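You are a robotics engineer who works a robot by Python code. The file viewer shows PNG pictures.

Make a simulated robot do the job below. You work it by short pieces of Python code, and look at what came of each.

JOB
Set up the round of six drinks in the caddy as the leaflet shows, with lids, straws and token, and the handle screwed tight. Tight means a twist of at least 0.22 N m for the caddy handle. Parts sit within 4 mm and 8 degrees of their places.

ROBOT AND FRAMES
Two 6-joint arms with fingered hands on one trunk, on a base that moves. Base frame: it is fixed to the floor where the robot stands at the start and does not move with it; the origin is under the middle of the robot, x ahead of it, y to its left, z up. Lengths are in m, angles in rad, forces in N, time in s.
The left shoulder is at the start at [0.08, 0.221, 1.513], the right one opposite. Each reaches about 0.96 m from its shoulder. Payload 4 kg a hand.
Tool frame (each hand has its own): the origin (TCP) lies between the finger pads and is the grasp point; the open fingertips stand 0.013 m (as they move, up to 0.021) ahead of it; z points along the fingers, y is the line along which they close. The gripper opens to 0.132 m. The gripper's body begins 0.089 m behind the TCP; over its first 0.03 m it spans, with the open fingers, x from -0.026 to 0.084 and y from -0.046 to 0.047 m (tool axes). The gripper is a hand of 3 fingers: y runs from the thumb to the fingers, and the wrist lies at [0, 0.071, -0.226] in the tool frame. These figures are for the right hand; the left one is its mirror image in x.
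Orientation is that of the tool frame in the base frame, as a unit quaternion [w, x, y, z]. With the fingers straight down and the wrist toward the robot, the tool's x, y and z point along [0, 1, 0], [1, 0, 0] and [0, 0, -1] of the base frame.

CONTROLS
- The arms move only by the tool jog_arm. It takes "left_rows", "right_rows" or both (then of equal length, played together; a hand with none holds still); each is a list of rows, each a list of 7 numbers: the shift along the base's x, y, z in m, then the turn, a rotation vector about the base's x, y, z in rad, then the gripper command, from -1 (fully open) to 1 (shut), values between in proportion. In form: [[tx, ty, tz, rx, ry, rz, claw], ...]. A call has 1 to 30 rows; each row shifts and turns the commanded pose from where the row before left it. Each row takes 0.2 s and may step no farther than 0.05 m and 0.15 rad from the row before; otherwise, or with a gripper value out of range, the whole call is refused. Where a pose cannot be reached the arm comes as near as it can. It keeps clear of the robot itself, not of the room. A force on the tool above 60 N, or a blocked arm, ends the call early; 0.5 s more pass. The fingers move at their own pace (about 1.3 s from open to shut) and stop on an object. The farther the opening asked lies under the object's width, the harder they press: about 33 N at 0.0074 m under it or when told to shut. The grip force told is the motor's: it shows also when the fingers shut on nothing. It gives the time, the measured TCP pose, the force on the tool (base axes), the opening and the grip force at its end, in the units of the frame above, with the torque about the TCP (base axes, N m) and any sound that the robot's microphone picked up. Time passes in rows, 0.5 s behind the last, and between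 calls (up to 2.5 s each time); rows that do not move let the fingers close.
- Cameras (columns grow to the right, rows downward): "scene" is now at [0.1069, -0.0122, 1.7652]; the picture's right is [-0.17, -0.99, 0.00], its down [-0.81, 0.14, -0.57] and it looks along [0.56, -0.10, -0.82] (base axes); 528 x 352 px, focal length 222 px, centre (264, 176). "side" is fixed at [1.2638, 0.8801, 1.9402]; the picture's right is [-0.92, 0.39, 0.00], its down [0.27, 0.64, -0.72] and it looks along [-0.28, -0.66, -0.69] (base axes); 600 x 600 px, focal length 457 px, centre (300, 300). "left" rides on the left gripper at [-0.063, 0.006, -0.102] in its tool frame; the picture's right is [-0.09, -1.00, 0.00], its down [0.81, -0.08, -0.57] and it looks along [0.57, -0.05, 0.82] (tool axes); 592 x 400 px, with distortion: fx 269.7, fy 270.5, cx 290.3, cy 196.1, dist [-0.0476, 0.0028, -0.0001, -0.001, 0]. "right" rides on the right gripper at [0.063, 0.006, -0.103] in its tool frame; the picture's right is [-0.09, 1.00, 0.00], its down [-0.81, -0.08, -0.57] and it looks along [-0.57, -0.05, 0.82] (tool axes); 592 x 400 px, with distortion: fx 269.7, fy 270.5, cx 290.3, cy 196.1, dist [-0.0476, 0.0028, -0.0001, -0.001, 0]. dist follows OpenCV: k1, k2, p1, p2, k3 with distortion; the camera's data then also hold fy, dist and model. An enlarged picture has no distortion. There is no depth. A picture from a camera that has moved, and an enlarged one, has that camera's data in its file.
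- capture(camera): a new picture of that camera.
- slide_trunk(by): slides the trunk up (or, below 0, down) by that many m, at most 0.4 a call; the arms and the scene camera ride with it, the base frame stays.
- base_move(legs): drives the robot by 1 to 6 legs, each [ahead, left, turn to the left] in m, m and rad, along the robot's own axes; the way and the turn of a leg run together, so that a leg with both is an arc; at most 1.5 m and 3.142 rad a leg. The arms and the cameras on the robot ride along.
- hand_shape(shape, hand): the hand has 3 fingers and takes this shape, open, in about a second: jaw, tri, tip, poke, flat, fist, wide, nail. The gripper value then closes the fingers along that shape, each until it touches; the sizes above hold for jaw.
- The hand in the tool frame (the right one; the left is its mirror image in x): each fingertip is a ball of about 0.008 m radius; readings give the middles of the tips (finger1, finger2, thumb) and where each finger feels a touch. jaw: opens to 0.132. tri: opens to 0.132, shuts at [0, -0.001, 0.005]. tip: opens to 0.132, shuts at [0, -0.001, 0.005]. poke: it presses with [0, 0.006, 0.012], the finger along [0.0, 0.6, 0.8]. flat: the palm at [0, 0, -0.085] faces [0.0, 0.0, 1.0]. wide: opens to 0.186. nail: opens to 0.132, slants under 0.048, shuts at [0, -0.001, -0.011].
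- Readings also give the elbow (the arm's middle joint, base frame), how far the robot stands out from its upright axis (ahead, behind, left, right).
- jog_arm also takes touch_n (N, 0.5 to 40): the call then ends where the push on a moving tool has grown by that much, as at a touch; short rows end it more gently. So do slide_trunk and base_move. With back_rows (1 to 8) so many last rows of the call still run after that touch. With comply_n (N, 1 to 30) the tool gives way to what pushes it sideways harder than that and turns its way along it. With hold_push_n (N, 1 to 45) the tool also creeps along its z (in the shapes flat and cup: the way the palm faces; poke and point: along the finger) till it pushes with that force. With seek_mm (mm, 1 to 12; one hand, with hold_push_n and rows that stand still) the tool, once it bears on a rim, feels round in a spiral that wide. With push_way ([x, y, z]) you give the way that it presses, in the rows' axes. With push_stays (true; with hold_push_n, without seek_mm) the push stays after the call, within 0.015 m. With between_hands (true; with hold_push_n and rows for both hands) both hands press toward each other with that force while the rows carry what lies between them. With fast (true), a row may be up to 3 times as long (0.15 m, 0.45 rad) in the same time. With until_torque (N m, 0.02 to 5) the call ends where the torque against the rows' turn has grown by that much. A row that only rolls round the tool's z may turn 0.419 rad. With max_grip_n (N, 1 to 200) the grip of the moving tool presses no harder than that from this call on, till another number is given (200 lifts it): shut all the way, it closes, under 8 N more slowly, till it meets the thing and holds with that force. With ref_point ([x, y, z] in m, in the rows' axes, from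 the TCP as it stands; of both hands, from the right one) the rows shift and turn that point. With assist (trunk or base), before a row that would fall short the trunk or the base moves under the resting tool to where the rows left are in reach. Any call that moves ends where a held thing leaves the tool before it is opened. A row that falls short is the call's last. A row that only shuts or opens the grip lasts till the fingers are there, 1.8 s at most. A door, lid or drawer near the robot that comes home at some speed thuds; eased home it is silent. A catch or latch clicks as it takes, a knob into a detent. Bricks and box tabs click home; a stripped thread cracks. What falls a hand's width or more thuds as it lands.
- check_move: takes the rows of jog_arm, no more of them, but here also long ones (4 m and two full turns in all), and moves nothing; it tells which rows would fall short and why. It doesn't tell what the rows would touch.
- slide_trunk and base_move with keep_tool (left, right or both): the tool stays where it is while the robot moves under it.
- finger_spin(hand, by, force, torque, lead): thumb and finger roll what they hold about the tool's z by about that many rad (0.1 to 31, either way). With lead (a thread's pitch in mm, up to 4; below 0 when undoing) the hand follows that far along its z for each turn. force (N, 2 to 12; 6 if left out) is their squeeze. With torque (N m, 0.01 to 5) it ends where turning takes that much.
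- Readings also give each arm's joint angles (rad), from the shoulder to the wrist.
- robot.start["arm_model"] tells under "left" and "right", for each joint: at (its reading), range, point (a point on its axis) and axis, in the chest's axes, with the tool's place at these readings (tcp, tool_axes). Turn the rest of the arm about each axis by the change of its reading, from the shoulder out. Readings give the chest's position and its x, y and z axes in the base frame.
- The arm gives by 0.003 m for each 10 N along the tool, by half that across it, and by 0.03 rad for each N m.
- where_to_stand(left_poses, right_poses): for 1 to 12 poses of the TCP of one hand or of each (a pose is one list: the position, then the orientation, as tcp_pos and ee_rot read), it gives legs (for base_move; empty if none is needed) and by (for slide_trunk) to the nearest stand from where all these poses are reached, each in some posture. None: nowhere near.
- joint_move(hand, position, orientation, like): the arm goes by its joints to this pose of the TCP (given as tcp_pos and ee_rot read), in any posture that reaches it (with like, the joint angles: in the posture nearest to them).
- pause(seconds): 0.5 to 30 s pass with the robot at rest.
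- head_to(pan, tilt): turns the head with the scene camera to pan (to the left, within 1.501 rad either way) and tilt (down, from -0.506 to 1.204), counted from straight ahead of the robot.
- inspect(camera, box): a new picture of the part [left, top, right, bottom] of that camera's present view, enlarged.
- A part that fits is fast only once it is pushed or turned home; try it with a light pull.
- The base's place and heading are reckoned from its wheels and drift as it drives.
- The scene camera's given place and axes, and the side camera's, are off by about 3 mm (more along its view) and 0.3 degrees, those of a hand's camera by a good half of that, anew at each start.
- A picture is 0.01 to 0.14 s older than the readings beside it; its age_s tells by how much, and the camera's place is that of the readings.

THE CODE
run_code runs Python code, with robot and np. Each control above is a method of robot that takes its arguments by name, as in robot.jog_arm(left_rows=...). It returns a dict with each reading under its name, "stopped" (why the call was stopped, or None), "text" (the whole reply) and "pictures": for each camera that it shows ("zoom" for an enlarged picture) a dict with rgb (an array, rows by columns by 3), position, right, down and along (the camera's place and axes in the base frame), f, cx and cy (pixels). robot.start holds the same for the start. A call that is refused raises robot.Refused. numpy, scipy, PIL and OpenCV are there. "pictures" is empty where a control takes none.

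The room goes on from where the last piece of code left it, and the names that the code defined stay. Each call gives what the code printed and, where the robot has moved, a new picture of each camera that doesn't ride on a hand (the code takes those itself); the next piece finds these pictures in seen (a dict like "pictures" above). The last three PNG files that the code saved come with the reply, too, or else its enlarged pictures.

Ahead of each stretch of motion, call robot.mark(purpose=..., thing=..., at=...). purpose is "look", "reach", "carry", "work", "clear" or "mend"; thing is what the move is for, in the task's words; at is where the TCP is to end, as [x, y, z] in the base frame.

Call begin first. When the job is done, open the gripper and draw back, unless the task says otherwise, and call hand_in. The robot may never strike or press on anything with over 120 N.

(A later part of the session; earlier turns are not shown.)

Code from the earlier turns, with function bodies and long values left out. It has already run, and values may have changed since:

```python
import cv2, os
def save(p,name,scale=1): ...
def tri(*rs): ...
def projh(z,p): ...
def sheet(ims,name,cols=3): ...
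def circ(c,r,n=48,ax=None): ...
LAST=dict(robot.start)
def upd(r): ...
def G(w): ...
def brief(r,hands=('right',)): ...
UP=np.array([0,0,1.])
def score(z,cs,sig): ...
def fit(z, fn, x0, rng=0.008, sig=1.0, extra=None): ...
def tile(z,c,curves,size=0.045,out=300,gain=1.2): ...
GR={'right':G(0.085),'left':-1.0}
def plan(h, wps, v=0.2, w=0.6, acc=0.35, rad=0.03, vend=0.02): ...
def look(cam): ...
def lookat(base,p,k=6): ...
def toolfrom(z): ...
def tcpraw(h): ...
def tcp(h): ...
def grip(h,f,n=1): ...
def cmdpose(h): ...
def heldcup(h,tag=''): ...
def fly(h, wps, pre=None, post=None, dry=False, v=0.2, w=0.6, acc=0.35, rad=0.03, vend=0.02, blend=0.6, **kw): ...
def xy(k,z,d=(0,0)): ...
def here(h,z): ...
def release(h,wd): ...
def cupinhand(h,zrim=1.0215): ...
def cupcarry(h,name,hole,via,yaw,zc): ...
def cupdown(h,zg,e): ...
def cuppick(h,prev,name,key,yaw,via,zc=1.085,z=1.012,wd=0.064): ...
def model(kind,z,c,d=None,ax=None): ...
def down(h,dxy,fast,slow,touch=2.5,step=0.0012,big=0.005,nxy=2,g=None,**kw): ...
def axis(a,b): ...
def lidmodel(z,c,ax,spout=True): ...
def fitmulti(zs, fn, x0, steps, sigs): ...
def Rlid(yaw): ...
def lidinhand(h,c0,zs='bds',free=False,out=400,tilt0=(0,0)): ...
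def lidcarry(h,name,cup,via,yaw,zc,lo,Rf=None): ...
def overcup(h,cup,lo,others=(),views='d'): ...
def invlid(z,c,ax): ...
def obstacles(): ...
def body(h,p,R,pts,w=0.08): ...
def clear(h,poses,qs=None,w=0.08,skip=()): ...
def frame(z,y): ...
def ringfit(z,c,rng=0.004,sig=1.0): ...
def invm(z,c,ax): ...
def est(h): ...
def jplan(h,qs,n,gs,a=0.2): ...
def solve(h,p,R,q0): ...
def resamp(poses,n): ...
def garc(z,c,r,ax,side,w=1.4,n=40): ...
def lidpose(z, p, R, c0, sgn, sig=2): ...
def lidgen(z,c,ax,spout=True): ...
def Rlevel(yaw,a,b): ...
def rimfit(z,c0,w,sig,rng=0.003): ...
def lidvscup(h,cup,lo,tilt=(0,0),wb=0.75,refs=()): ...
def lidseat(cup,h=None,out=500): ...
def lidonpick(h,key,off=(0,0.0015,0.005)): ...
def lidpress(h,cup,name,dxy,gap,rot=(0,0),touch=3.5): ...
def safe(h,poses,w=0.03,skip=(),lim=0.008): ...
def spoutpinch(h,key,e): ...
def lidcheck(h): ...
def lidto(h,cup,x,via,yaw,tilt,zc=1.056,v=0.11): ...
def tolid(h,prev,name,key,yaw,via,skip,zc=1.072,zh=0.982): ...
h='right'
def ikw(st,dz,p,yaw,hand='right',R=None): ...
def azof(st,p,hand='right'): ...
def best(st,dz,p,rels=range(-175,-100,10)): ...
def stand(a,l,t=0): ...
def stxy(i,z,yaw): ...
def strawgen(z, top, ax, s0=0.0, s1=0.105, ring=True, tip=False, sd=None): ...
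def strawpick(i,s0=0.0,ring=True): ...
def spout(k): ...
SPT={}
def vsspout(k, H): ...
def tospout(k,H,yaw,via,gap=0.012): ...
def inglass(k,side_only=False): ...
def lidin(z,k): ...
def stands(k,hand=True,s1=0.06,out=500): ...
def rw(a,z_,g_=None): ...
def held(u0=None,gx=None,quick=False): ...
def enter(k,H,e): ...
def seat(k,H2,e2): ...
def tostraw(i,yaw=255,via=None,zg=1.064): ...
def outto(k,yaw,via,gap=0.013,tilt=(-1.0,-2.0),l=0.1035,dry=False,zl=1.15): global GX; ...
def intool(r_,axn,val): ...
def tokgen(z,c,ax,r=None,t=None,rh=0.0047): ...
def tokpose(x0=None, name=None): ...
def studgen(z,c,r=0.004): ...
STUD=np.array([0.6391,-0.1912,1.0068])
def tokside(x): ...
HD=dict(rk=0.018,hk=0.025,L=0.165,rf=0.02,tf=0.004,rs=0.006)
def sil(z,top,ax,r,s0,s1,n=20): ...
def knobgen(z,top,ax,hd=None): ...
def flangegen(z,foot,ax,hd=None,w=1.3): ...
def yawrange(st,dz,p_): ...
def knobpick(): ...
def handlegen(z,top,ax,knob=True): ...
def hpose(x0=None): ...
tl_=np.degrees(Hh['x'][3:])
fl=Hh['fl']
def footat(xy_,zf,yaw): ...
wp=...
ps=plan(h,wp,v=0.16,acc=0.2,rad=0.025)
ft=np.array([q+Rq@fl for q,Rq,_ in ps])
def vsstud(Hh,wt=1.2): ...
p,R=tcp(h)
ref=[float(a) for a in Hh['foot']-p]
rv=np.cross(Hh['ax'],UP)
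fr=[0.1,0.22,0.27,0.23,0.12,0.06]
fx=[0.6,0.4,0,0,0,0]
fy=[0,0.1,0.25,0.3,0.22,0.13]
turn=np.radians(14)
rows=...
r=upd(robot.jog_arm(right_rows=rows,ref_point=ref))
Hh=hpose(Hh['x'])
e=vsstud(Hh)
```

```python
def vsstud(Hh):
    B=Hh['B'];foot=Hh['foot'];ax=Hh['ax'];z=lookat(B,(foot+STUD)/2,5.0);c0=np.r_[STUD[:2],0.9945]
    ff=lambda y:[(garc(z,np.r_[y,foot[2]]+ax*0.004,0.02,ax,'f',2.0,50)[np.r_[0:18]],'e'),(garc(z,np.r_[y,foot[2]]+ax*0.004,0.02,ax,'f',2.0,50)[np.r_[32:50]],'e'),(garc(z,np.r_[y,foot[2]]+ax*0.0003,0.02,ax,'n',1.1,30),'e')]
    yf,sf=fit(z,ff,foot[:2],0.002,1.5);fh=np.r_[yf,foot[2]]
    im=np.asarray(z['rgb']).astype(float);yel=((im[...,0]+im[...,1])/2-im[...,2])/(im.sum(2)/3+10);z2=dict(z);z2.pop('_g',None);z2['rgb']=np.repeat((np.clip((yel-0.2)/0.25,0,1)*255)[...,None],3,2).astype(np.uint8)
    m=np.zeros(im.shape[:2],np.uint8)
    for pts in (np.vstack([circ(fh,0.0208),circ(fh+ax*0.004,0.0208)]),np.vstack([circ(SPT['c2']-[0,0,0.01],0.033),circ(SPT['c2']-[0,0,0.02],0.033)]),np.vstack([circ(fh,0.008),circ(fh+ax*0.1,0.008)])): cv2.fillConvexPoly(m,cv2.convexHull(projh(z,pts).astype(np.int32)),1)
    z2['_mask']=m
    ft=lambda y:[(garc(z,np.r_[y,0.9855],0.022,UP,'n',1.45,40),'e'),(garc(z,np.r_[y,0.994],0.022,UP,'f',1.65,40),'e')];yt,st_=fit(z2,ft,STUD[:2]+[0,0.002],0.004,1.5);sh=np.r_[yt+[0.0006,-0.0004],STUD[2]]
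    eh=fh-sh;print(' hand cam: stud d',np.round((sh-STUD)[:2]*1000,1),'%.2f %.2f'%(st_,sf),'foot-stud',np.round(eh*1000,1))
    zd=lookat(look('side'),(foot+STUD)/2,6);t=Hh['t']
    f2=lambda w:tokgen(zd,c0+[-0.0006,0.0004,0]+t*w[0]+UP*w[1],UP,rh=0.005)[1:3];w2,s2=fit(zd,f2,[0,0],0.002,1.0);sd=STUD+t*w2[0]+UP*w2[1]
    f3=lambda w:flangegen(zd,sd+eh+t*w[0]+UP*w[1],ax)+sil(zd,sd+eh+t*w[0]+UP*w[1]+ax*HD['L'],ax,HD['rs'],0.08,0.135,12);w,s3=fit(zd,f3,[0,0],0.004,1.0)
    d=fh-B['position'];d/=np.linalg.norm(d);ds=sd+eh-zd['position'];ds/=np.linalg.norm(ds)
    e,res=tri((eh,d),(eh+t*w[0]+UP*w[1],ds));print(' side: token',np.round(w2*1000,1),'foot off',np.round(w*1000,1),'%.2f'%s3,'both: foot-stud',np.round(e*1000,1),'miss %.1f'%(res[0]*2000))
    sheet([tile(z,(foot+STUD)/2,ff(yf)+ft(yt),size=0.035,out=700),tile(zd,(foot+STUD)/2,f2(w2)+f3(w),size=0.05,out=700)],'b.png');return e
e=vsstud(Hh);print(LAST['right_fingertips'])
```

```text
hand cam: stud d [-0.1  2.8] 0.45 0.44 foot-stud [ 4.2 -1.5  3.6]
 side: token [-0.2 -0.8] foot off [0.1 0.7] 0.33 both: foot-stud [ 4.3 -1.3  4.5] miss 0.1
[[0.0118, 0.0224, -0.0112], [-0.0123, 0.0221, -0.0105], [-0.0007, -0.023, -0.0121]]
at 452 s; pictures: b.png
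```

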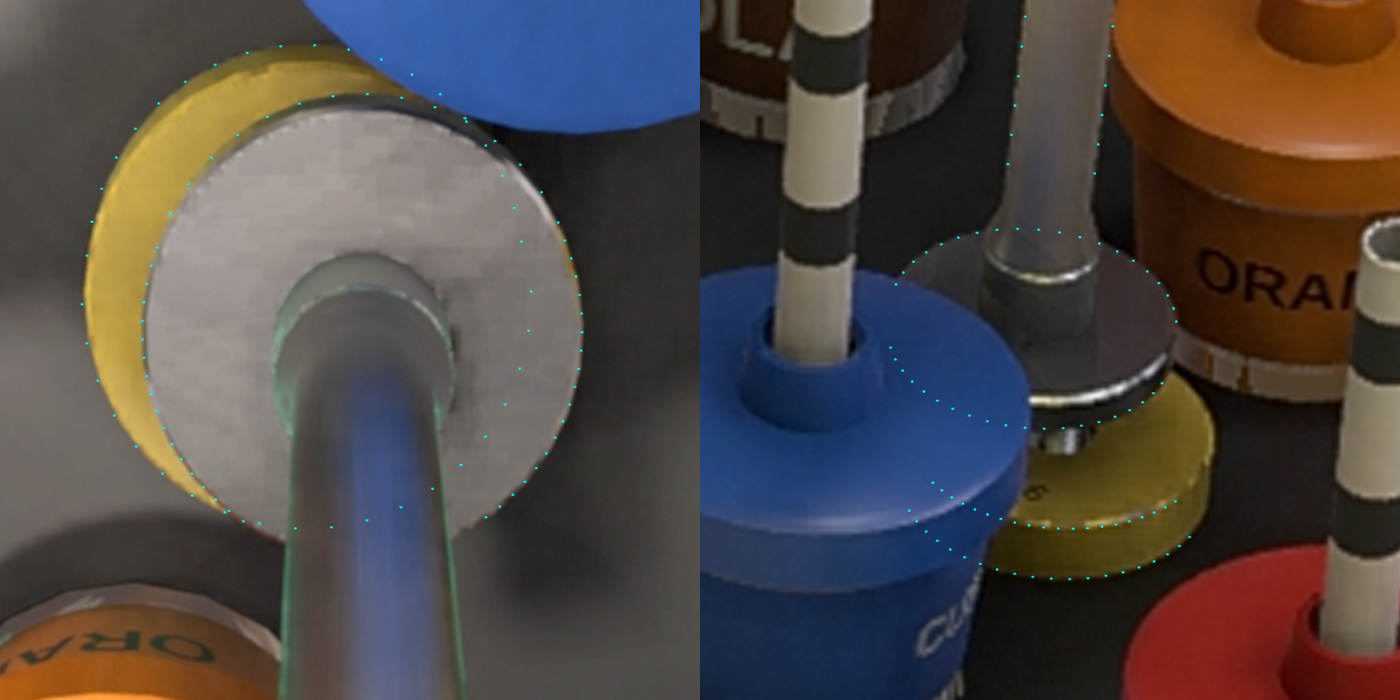

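```python
p,R=tcp(h);ref=[float(a) for a in Hh['foot']-p];axm=Hh['ax']+Hh['t']*Hh['w'][2]*0.5;rv=np.cross(axm,UP)
rows=[[float(-e[0]*a),float(-e[1]*a),-0.0015*a,float(rv[0]*a),float(rv[1]*a),0,1.0] for a in(0.4,0.4,0.2)]
r=upd(robot.jog_arm(right_rows=rows,ref_point=ref));brief(r)
Hh=hpose(Hh['x']);sheet(Hh['ims'],'a.png');e=vsstud(Hh);print(LAST['right_fingertips'])
```

```text
t=452.9 stopped=None
 right p=[ 0.636  -0.1902  1.1498] yaw=322.3 z=[0.007 0.005] F=[-0.4, 0.4, -1.0] T=[0.03, -0.01, 0.02] w=0.0273 gf=10.3
 right_touch: [[0.0075, 0.0169, -0.0065], [-0.0083, 0.0169, -0.0058], [0.0002, -0.0173, -0.0114]]
 right joints allow a turn about the tool's z of: [0.873, -0.175]
hand: top in tool [  0.8   0.8 -24.6] tilt tool [-0.49 -0.08] world [-0.03  0.08] foot [ 0.6371 -0.1905  1.0096] 0.35 | side: across -2.3 up -1.0 tilt -0.11 0.36
 hand cam: stud d [-1.1  2.3] 0.35 0.40 foot-stud [-0.5 -1.1  2.8]
 side: token [-0.4 -0.9] foot off [ 0.2 -0.8] 0.32 both: foot-stud [-0.7 -1.2  1.9] miss 0.1
[[0.0118, 0.0224, -0.0112], [-0.0123, 0.0221, -0.0105], [-0.0007, -0.023, -0.0121]]
at 453 s; pictures: scene, side, a.png, b.png
```

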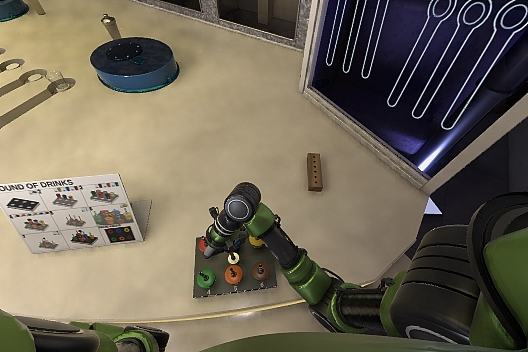

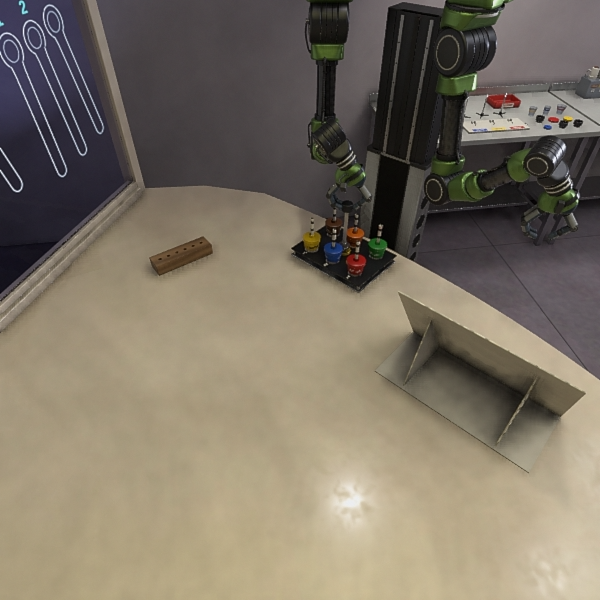

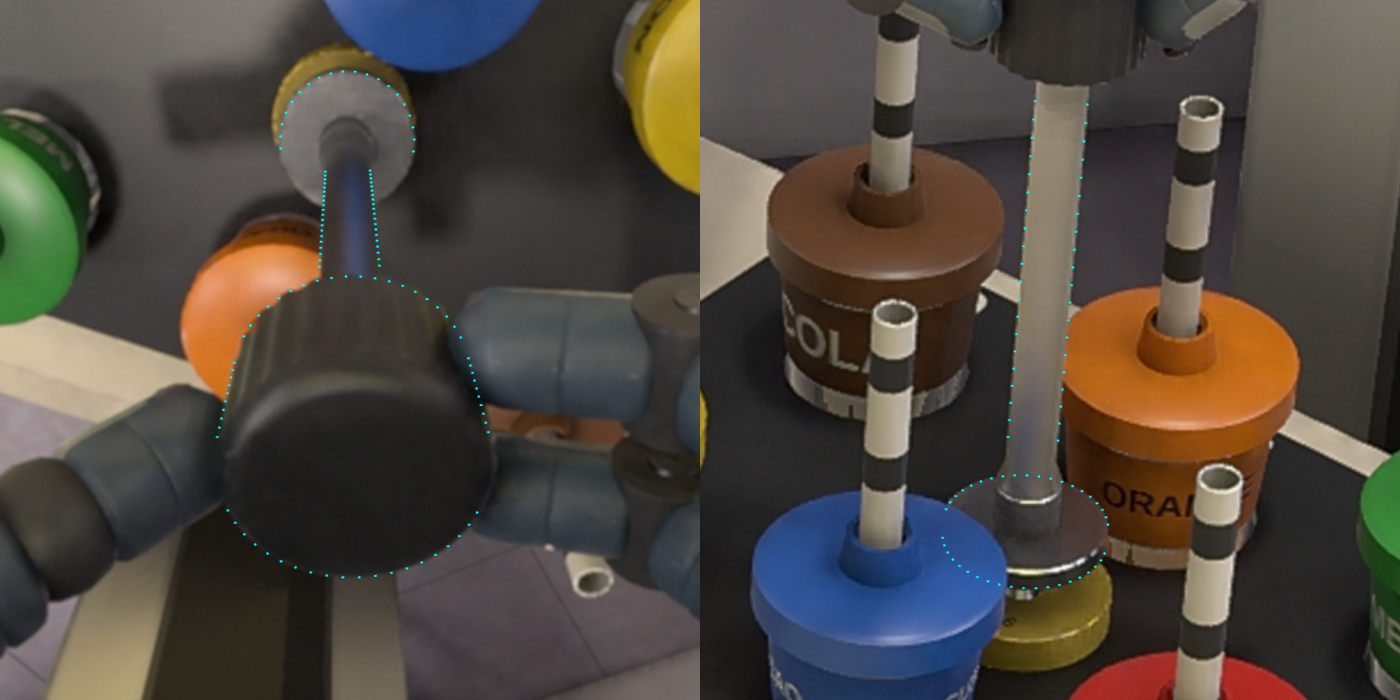

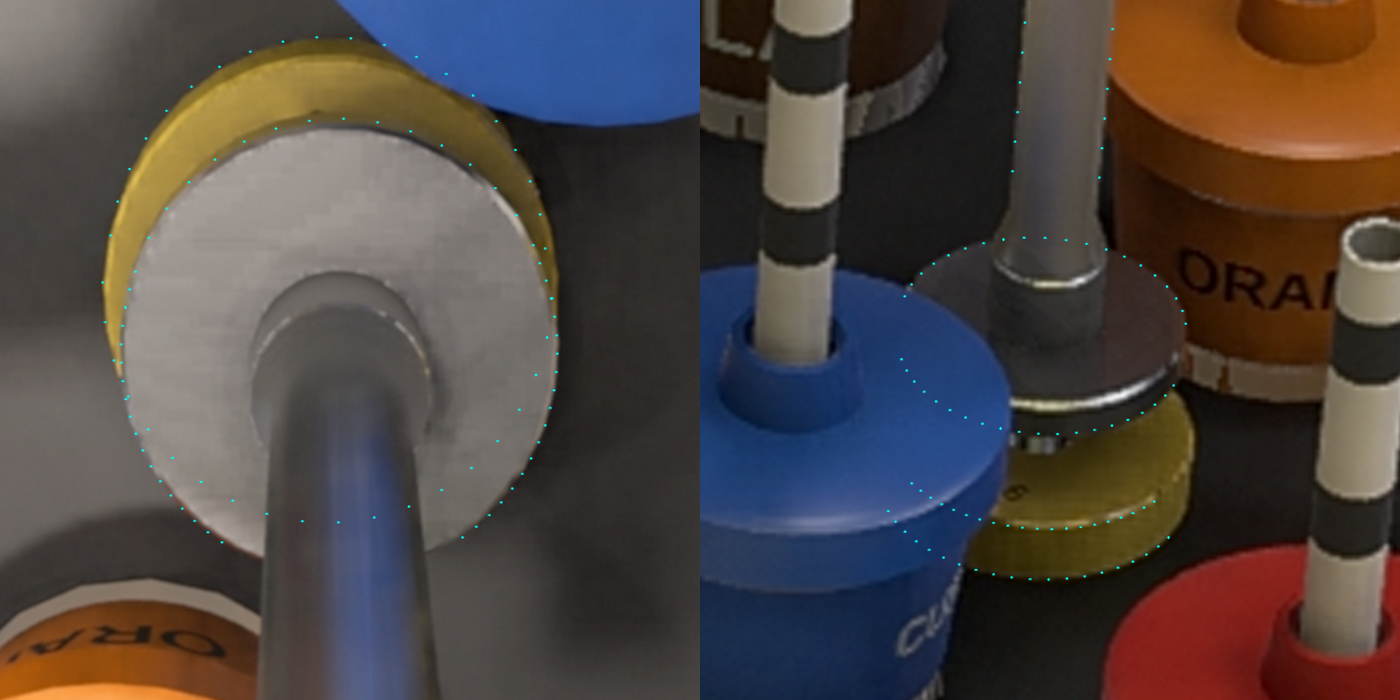

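```python
robot.mark(purpose='work',thing='caddy handle',at=[0.6368,-0.1892,1.136])
z0=est(h)[0][2]
r=upd(robot.jog_arm(right_rows=[[0.0006,0.0011,0,0,0,0,1.0]]+[[0,0,-0.0012,0,0,0,1.0]]*14,touch_n=3));brief(r);print('down',z0-est(h)[0][2])
Hh=hpose(Hh['x']);sheet(Hh['ims'],'a.png');e=vsstud(Hh);print(LAST['right_fingertips'])
```

```text
t=455.5 stopped=stopped in row 10 (right hand): the force on the tool changed by as much as was asked; the commanded pose now lies on the row's line, as far along as the tool got
 right p=[ 0.6362 -0.1895  1.1409] yaw=322.3 z=[0.009 0.007] F=[-0.6, -1.3, -1.7] T=[-0.01, -0.02, -0.03] w=0.0273 gf=9.7
 right_touch: [[0.0069, 0.0162, -0.0054], [-0.0065, 0.0154, -0.0059], [-0.0004, -0.0176, -0.0111]]
 right joints allow a turn about the tool's z of: [0.873, -0.175]
 stopped in row 10 (right hand): the force on the tool changed by as much as was asked; the commanded pose now lies on the row's line, as far along as the tool got
down 0.0086926419896447
hand: top in tool [  0.4   0.7 -24.1] tilt tool [ 1.07 -0.45] world [-0.79 -1.51] foot [ 0.639  -0.1854  1.0003] 0.34 | side: across -2.3 up -3.2 tilt -0.40 0.34
 hand cam: stud d [-1.8  2.6] 0.27 0.32 foot-stud [ 1.3  2.7 -6.5]
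 side: token [-0.3 -0.9] foot off [ 0.2 -4. ] 0.31 both: foot-stud [  0.5   1.8 -11.3] miss 0.1
[[0.0118, 0.0224, -0.0112], [-0.0123, 0.0221, -0.0105], [-0.0002, -0.0232, -0.0112]]
at 455 s; pictures: scene, side, a.png, b.png
```

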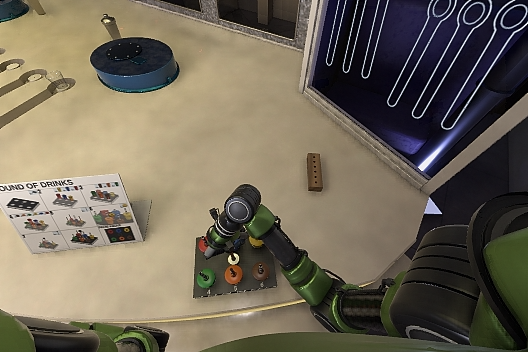

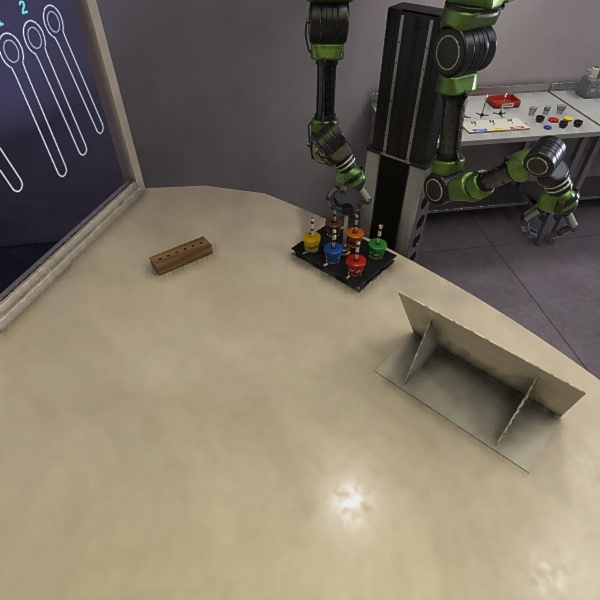

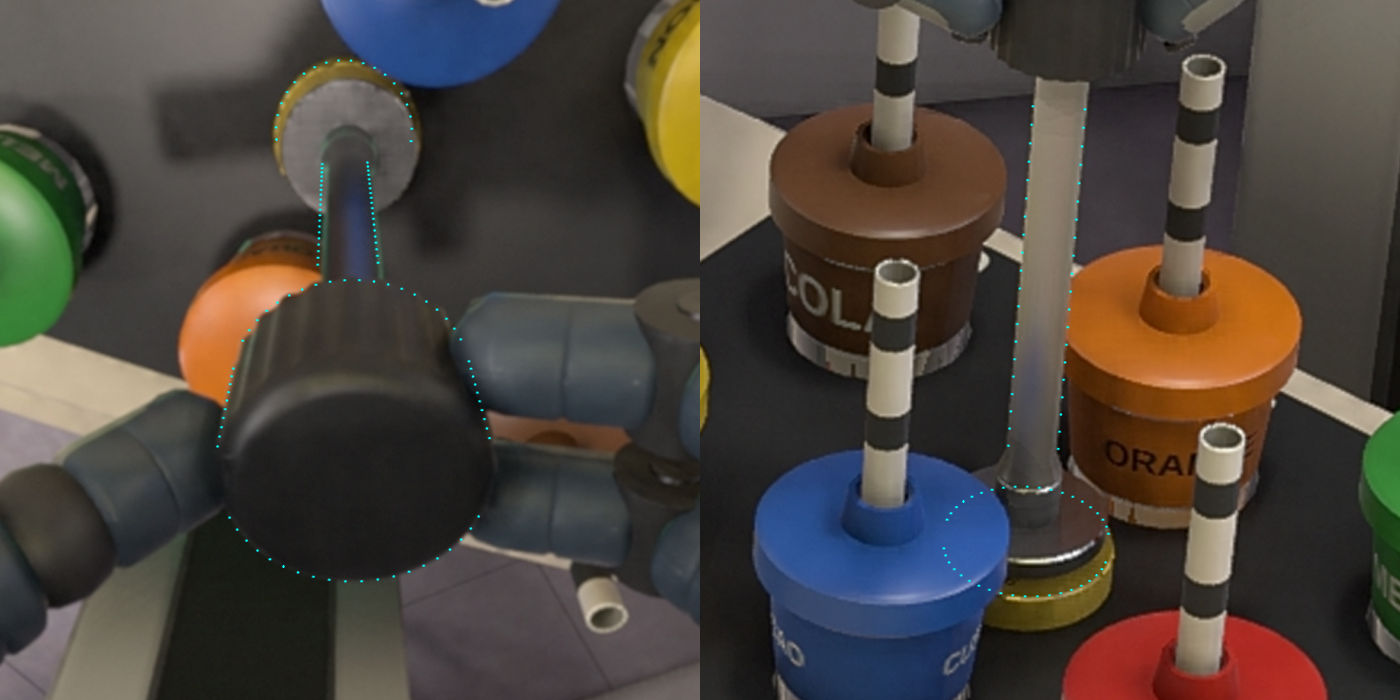

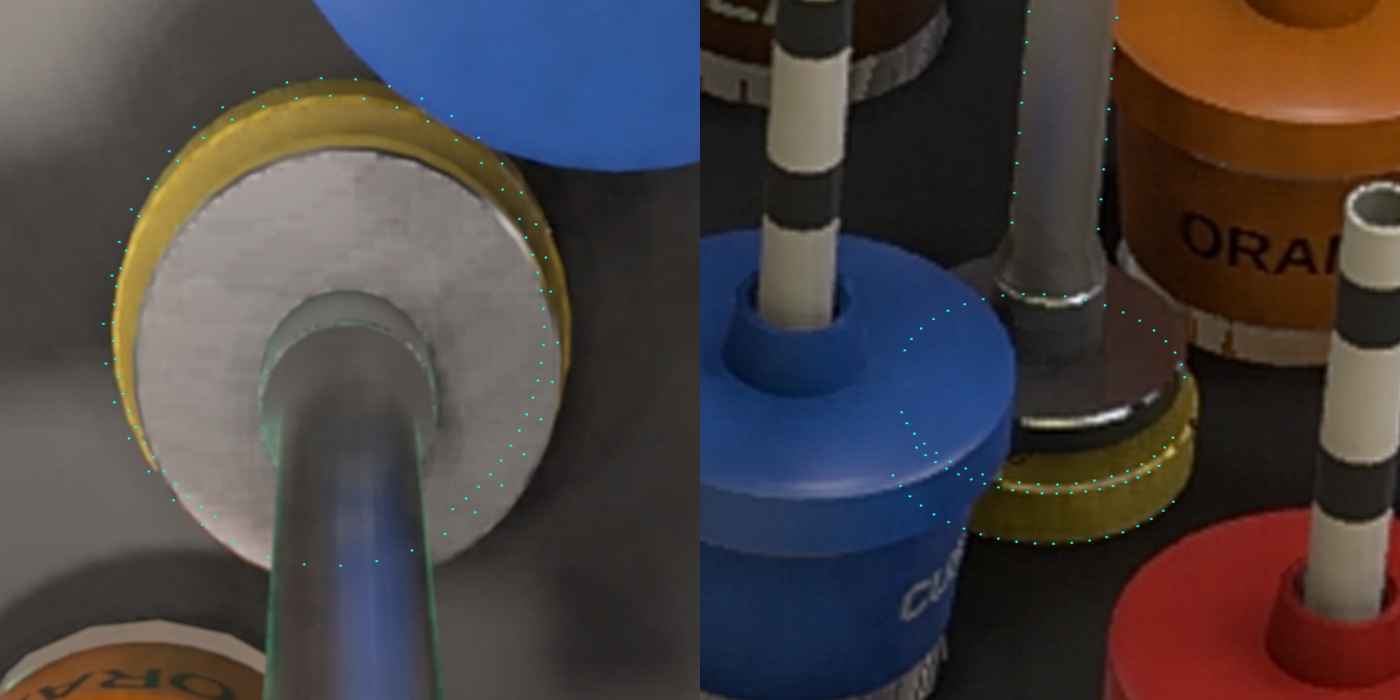

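```python
def arcr(z,c,r,a0,a1,n=30):
    v=(z['position']-c)*[1,1,0];e1=v/np.linalg.norm(v);e2=np.cross(UP,e1);t=np.linspace(a0,a1,n);return c+r*(np.outer(np.cos(t),e1)+np.outer(np.sin(t),e2))
def gapfit(g0=0.005,rng=0.004,name='b.png'):
    zd=lookat(look('side'),STUD,6);v=(zd['position']-STUD)*[1,1,0];v/=np.linalg.norm(v);t=np.array([-v[1],v[0],0]);c0=np.r_[STUD[:2],0.985]
    f2=lambda w:[(arcr(zd,c0+[-0.0006,0.0004,0.0006]+t*w[0]+UP*w[1],0.022,-0.5,1.3),'e')];w2,s2=fit(zd,f2,[0,0],0.002,1.0)
    base=c0+t*w2[0]+UP*(w2[1]+0.0095)
    f3=lambda w:[(arcr(zd,base+t*w[0]+UP*(w[1]+0.0003),0.02,-0.15,1.3),'e'),(arcr(zd,base+t*w[0]+UP*(w[1]+0.0038),0.0197,-0.15,0.75,20),'r'),(arcr(zd,base+t*w[0]+UP*(w[1]+0.004),0.02,1.7,2.7,15),'e')]
    sc=[(score(zd,f3([a,b]),1.0),a,b) for a in np.arange(-0.002,0.0021,0.0005) for b in np.arange(max(-0.001,g0-rng),g0+rng,0.0003)];_,a,b=max(sc)
    w,s=fitmulti([zd],lambda z,w:f3(w),[a,b],[.0001,.0001],[1.0])
    print('gap %.2f mm, across %.2f, score %.2f; token at'%(w[1]*1000,w[0]*1000,s),np.round(w2*1000,1))
    return w[1],tile(zd,base+[0,0,0.005],f2(w2)+f3(w),size=0.035,out=600)
g0,t0=gapfit()
p,R=tcp(h);ref=[float(a) for a in R@np.array([0.0004,0.0008,0])];z0=est(h)[0][2]
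rows=[[0,0,0,0,0,0,1.0]]*3+[[0,0,0,0,0,-a,1.0] for a in(0.08,0.14,0.14,0.14,0.14,0.14,0.08)]
print(robot.check_move(right_rows=rows)['text'].split('\n')[0])
r=upd(robot.jog_arm(right_rows=rows,hold_push_n=4,until_torque=0.15,ref_point=ref));brief(r);print('down',z0-est(h)[0][2])
g1,t1=gapfit(g0-0.001,0.005);sheet([t0,t1],'b.png')
```

```text
gap 6.83 mm, across 1.23, score 0.45; token at [-0.3 -0.6]
every row is in reach
t=458.1 stopped=None
 right p=[ 0.638  -0.1881  1.14  ] yaw=272.8 z=[0.008 0.   ] F=[1.0, 0.0, 2.0] T=[-0.09, -0.01, 0.04] w=0.0278 gf=9.8
 right_touch: [[0.0071, 0.0175, -0.0056], [-0.0073, 0.017, -0.0059], [-0.001, -0.0172, -0.0121]]
 right joints allow a turn about the tool's z of: [0.0, -1.047]
down 0.0013814752628209526
gap 6.60 mm, across 1.29, score 0.45; token at [-0.3 -0.6]
at 458 s; pictures: scene, side, b.png
```

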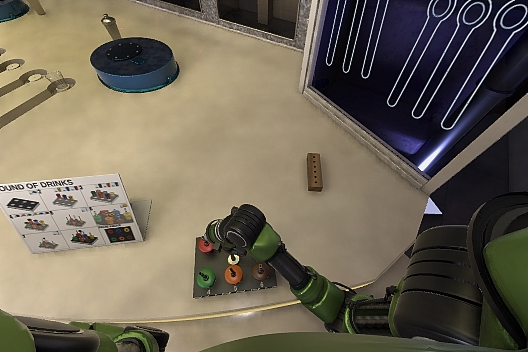

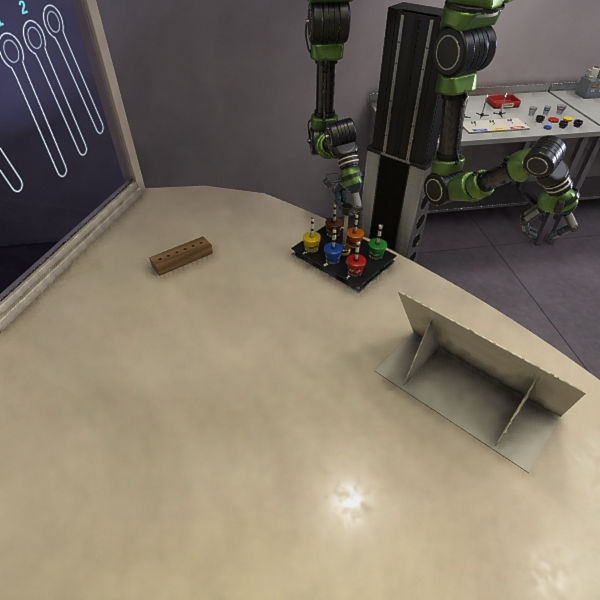

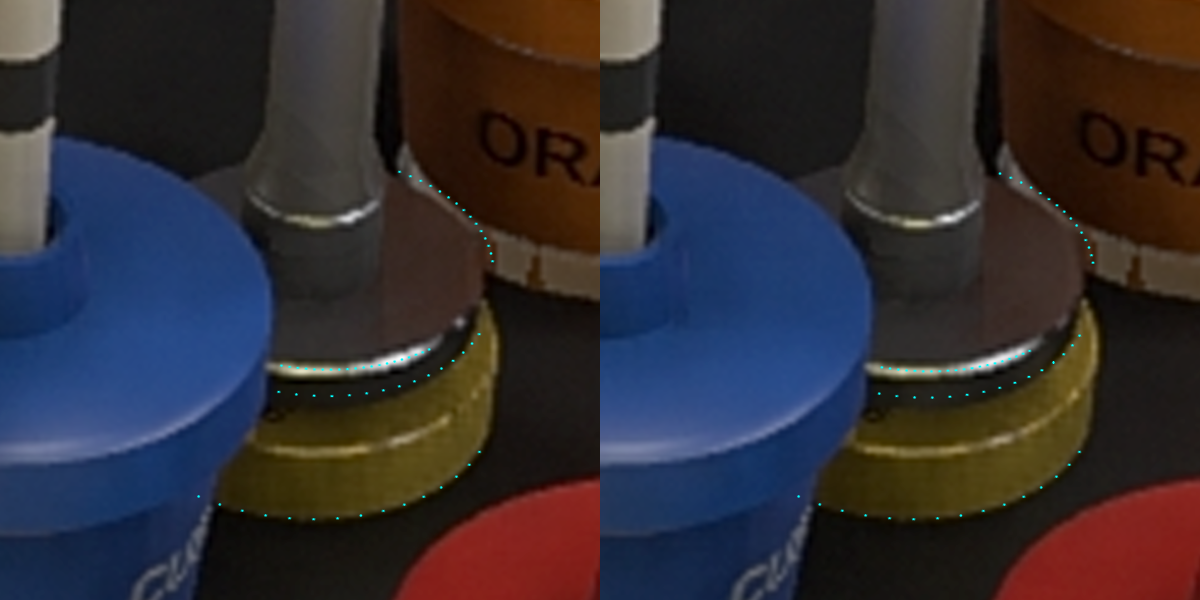

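```python
def gapfit(g0=0.005,rng=0.003):
    zd=lookat(look('side'),STUD,6);v=(zd['position']-STUD)*[1,1,0];v/=np.linalg.norm(v);t=np.array([-v[1],v[0],0]);c0=np.r_[STUD[:2],0.985]
    f2=lambda w:[(arcr(zd,c0+[-0.0006,0.0004,0.0006]+t*w[0]+UP*w[1],0.022,-0.5,1.3),'e')];w2,s2=fit(zd,f2,[0,0],0.002,1.0)
    base=c0+t*w2[0]+UP*(w2[1]+0.0095)
    f3=lambda w:[(arcr(zd,base+t*w[0]+UP*(w[1]+0.0003),0.02,-0.15,1.3),'e'),(arcr(zd,base+t*w[0]+UP*(w[1]+0.0048),0.0197,-0.15,0.75,20),'r'),(arcr(zd,base+t*w[0]+UP*(w[1]+0.005),0.02,1.7,2.7,15),'e')]
    sc=[(score(zd,f3([a,b]),1.0),a,b) for a in np.arange(-0.002,0.0021,0.0005) for b in np.arange(max(-0.001,g0-rng),g0+rng,0.0003)];_,a,b=max(sc)
    w,s=fitmulti([zd],lambda z,w:f3(w),[a,b],[.0001,.0001],[1.0])
    print('gap %.2f mm, across %.2f, score %.2f; token at'%(w[1]*1000,w[0]*1000,s),np.round(w2*1000,1))
    return w[1],tile(zd,base+[0,0,0.005],f2(w2)+f3(w),size=0.035,out=600)
g1,t1=gapfit(0.0055)
r=upd(robot.finger_spin(hand='right',by=3.1,force=8,torque=0.12,lead=1.25));print(r['text'][:1500])
brief(r)
g2,t2=gapfit(g1-0.0005);sheet([t1,t2],'b.png')
p,R=tcp(h);save(lookat(look(h),p+R@np.array([0,0,0.0]),1.5),'a.png',1.6)
```

```text
gap 5.70 mm, across 1.26, score 0.47; token at [-0.4 -0.6]
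clock: 460.7
left_tcp_pos: [0.25, 0.2006, 1.1957]
left_ee_rot: [0.002, 0.906, 0.422, 0.002]
left_force: [0.6, 0.1, -0.6]
left_mean force: [0.03, 0.01, 0.12]
left_torque: [0.0, 0.0, 0.03]
left_width: 0.0283
left_grasp_force: 0.0
left_shape: nail
left_fingertips: [[-0.0116, 0.0219, -0.0115], [0.0116, 0.0222, -0.0106], [-0.0002, -0.0231, -0.0121]]
left_joint angles: [1.227, 0.03, 0.0, 2.323, -0.447, -1.773, -2.637]
left_elbow: [0.3435, -0.1144, 1.2103]
right_tcp_pos: [0.6373, -0.189, 1.1401]
right_ee_rot: [0.001, 1.0, 0.025, 0.004]
right_force: [0.6, 0.2, 2.3]
right_mean force: [1.13, -0.17, 2.33]
right_torque: [-0.13, 0.0, 0.03]
right_width: 0.0279
right_grasp_force: 7.8
right_shape: nail
right_fingertips: [[0.0118, 0.0224, -0.0112], [-0.0123, 0.0221, -0.0105], [0.0003, -0.0242, -0.0119]]
right_touch: [[0.0069, 0.0165, -0.0057], [-0.0079, 0.0161, -0.0063], [-0.0003, -0.0156, -0.0119]]
right_joint angles: [-0.803, -0.105, 0.0, 2.272, 0.202, -1.499, 2.864]
right_elbow: [0.5551, -0.5496, 1.2067]
trunk travel left (down, up): [-0.835, 0.005]
robot x, y, heading: [0.3825, -0.3932, 0.49]
stands out: [0.404, 0.29, 0.663, 0.321]
chest position: [0.3818, -0.3906, 1.583]
chest axes: [[0.8829, 0.4695, -0.001], [-0.4695, 0.8829, -0.001], [0.0004, 0.0013, 1.0]]
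head pan, tilt: [-0.169, 0.963]
fingers rolled: 0.0
strokes: 0
stopped: the arm has no room for the strokes
t=460.7 stopped=the arm has no room for the strokes
 right p=[ 0.6366 -0.1884  1.1386] yaw=273.0 z=[ 0.008 -0.002] F=[0.6, 0.2, 2.3] T=[-0.13, 0.0, 0.03] w=0.0279 gf=7.8
 left_mean force: [0.03, 0.01, 0.12]
 right_mean force: [1.13, -0.17, 2.33]
 right_touch: [[0.0069, 0.0165, -0.0057], [-0.0079, 0.0161, -0.0063], [-0.0003, -0.0156, -0.0119]]
 fingers rolled: 0.0
 strokes: 0
gap 5.63 mm, across 1.18, score 0.47; token at [-0.3 -0.6]
at 461 s; pictures: scene, side, b.png, a.png
```

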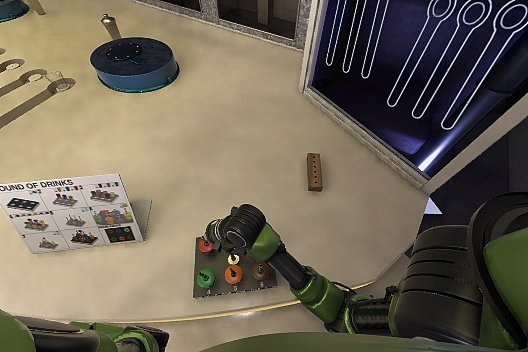

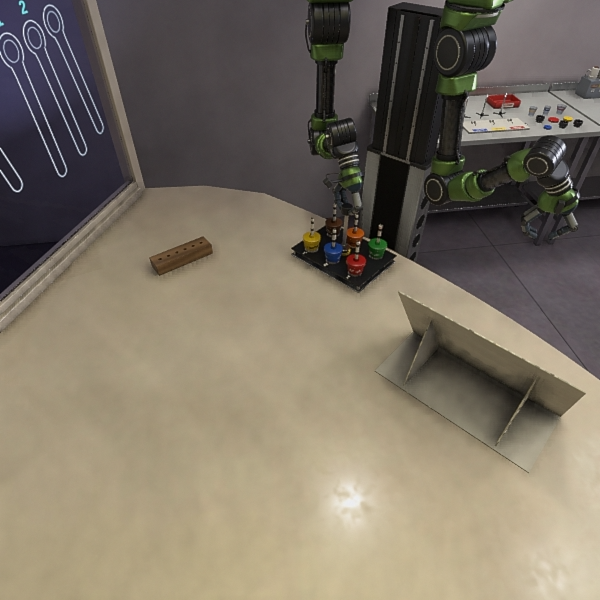

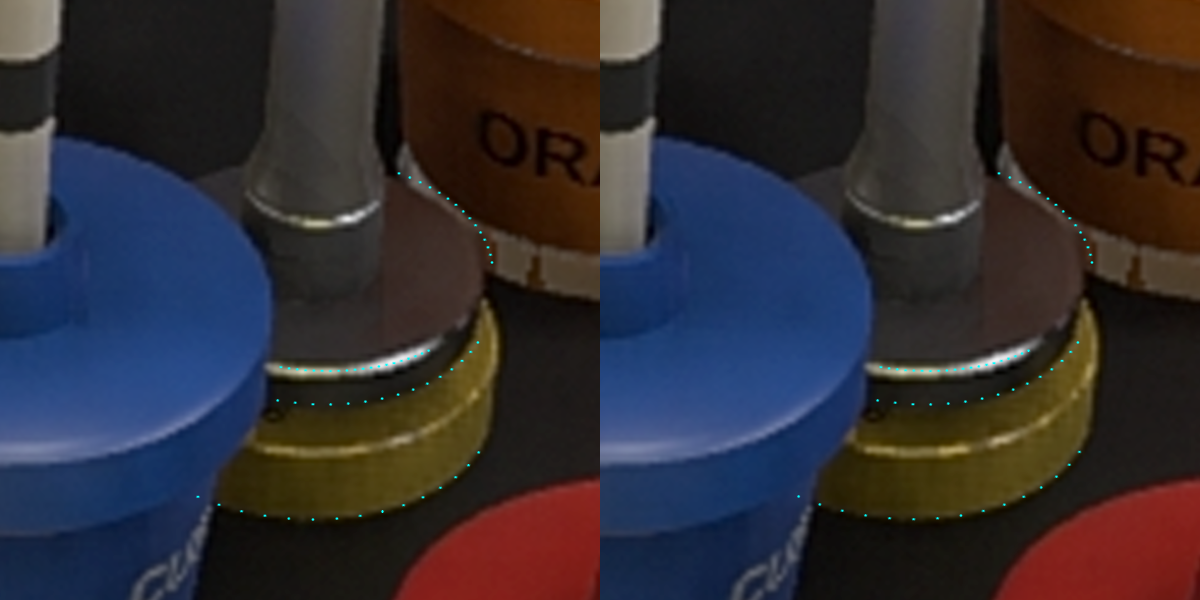

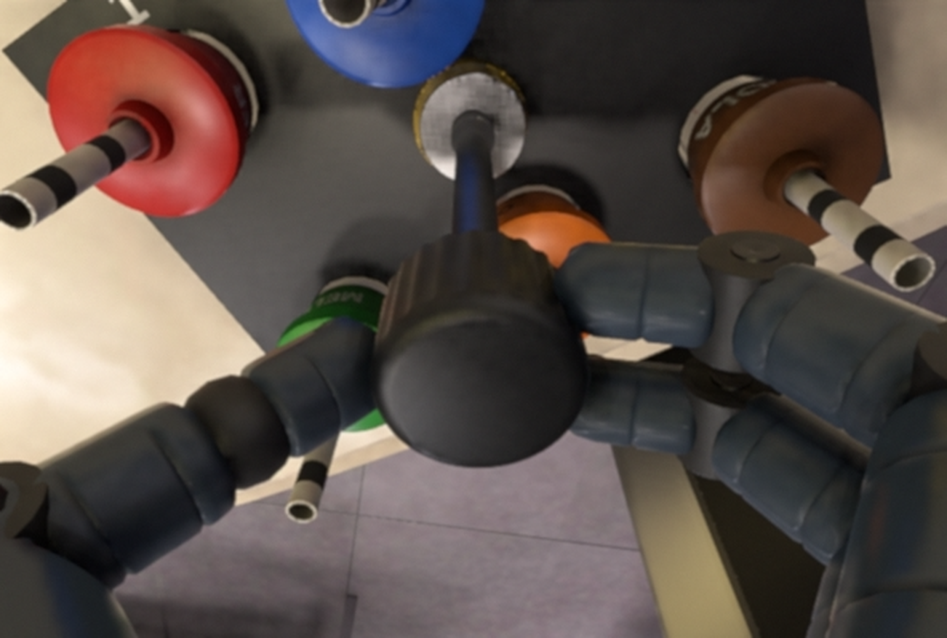

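```python
def strokes(n,ang=0.96,wo=0.037,f=8,tq=0.15,dz=0.0002,nr=3):
    zt=tcp(h)[1][:,2];zt=zt/np.linalg.norm(zt);go_=G(wo);rows=[]
    prof={3:[0.3,0.4,0.3],4:[0.2,0.3,0.3,0.2],5:[0.15,0.23,0.24,0.23,0.15],6:[0.1,0.2,0.2,0.2,0.2,0.1]}[nr]
    for i in range(n):
        rows+=[[0,0,0,0,0,0,go_]]+[[0,0,0]+[float(-ang*k*a) for a in zt]+[go_] for k in prof]+[[0,0,0,0,0,0,1.0]]+[[0,0,0]+[float(ang*k*a) for a in zt]+[1.0] for k in prof]
    t=robot.check_move(right_rows=rows)['text'].split('\n')[0];print(t);assert t.startswith('every row')
    r=upd(robot.jog_arm(right_rows=rows,max_grip_n=f,until_torque=tq));GR[h]=1.0;brief(r);return r
r=strokes(3)
g3,t3=gapfit(g2-0.0006);sheet([t2,t3],'b.png')
p,R=tcp(h);save(lookat(look(h),p+R@np.array([0,0,0.0]),1.5),'a.png',1.6)
```

```text
every row is in reach
t=469.8 stopped=None
 right p=[ 0.6372 -0.1877  1.1391] yaw=272.9 z=[ 0.013 -0.004] F=[0.2, -0.3, 1.9] T=[-0.05, 0.02, 0.0] w=0.0291 gf=8.0
 right_touch: [[0.0076, 0.0163, -0.0066], [-0.0069, 0.0171, -0.0064], [0.0006, -0.0164, -0.012]]
 right joints allow a turn about the tool's z of: [0.0, -1.047]
gap 5.26 mm, across 1.36, score 0.47; token at [-0.3 -0.6]
at 470 s; pictures: scene, side, b.png, a.png
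```

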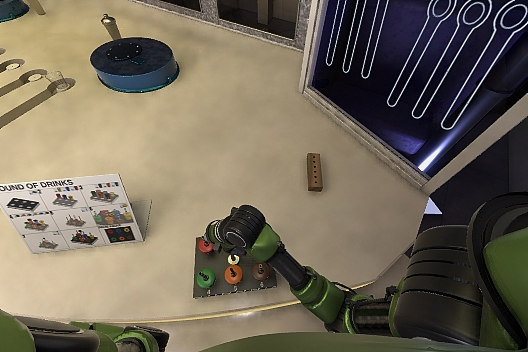

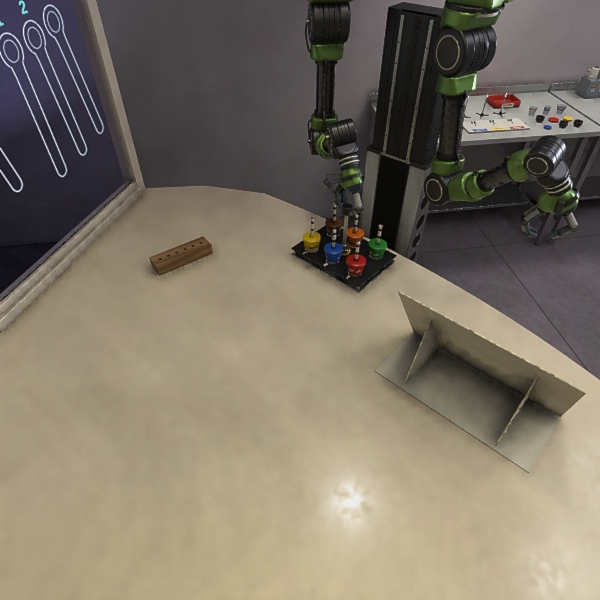

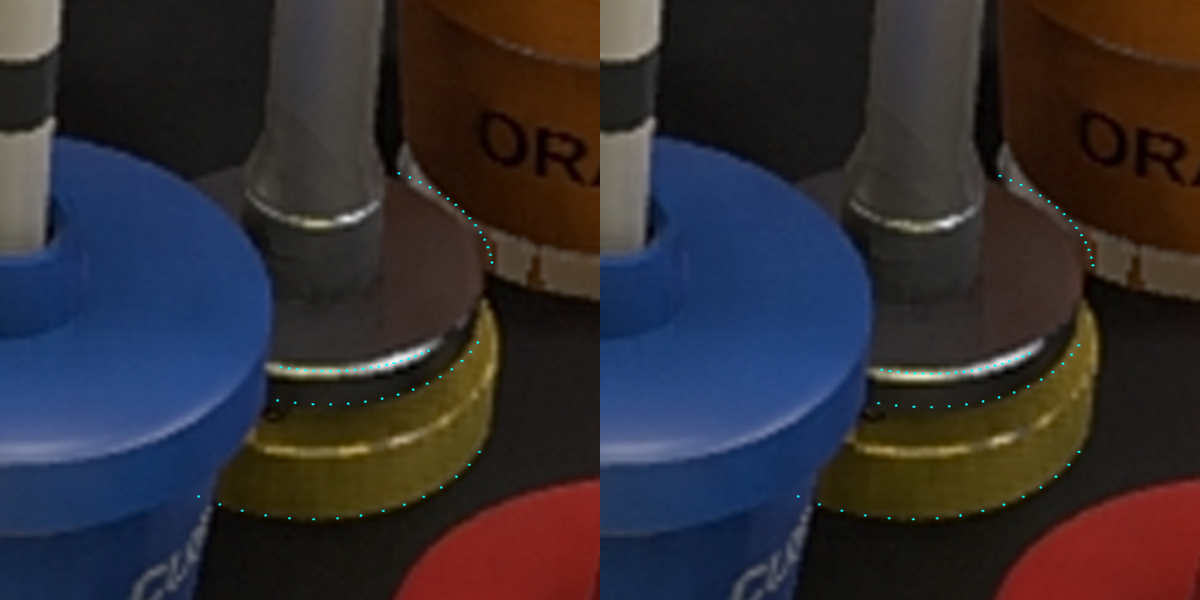

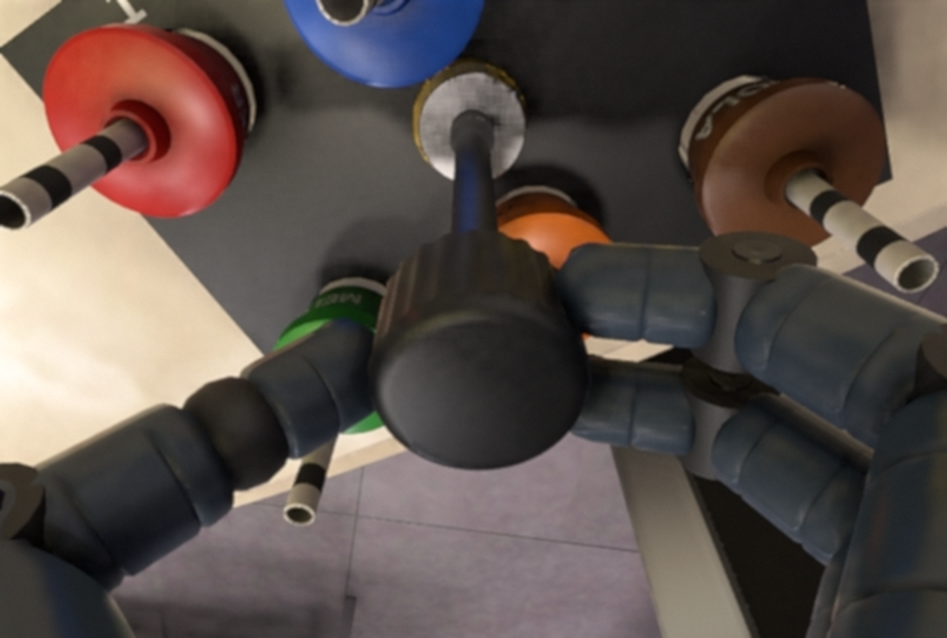

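```python
def strokes(n,ang=0.99,wo=0.036,f=8,tq=0.15,dz=0.0005):
    zt=tcp(h)[1][:,2];zt=zt/np.linalg.norm(zt);go_=G(wo);rows=[];prof=[0.3,0.4,0.3]
    for i in range(n):
        rows+=[[0,0,0,0,0,0,go_]]+([[0,0,-dz,0,0,0,go_]] if i==0 and dz else [])+[[0,0,0]+[float(-ang*k*a) for a in zt]+[go_] for k in prof]+[[0,0,0,0,0,0,1.0]]+[[0,0,0]+[float(ang*k*a) for a in zt]+[1.0] for k in prof]
    t=robot.check_move(right_rows=rows)['text'].split('\n')[0];assert t.startswith('every row'),t
    r=upd(robot.jog_arm(right_rows=rows,max_grip_n=f,until_torque=tq));GR[h]=1.0
    p,R=tcp(h);print('t=%.1f'%r['clock'],r['stopped'],np.round(p,4),'yaw %.1f'%(np.degrees(np.arctan2(R[1,1],R[0,1]))%360),r['right_force'],r['right_torque'],r.get('heard'));return r
gp=g3;ims=[t3];NS=4
for k in range(3):
    r=strokes(3);NS+=3
    gp,t_=gapfit(gp-0.0005,0.0015);ims.append(t_)
    if r['stopped'] or np.linalg.norm(r['right_force'][:2])>4: break
sheet(ims,'b.png',2)
```

```text
t=479.2 None [ 0.6387 -0.1893  1.138 ] yaw 272.6 [1.9, 0.9, 0.4] [-0.06, 0.01, 0.05] None
gap 4.84 mm, across 1.57, score 0.46; token at [-0.4 -0.6]
t=488.8 None [ 0.6373 -0.188   1.138 ] yaw 273.0 [-0.4, 1.3, 0.6] [-0.1, 0.0, -0.01] None
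gap 3.47 mm, across 0.21, score 0.46; token at [-0.4 -0.6]
t=499.0 None [ 0.6376 -0.1877  1.1372] yaw 273.0 [0.6, -0.7, 0.1] [-0.07, -0.03, 0.01] None
gap 2.93 mm, across 0.14, score 0.45; token at [-0.3 -0.6]
at 499 s; pictures: scene, side, b.png
```

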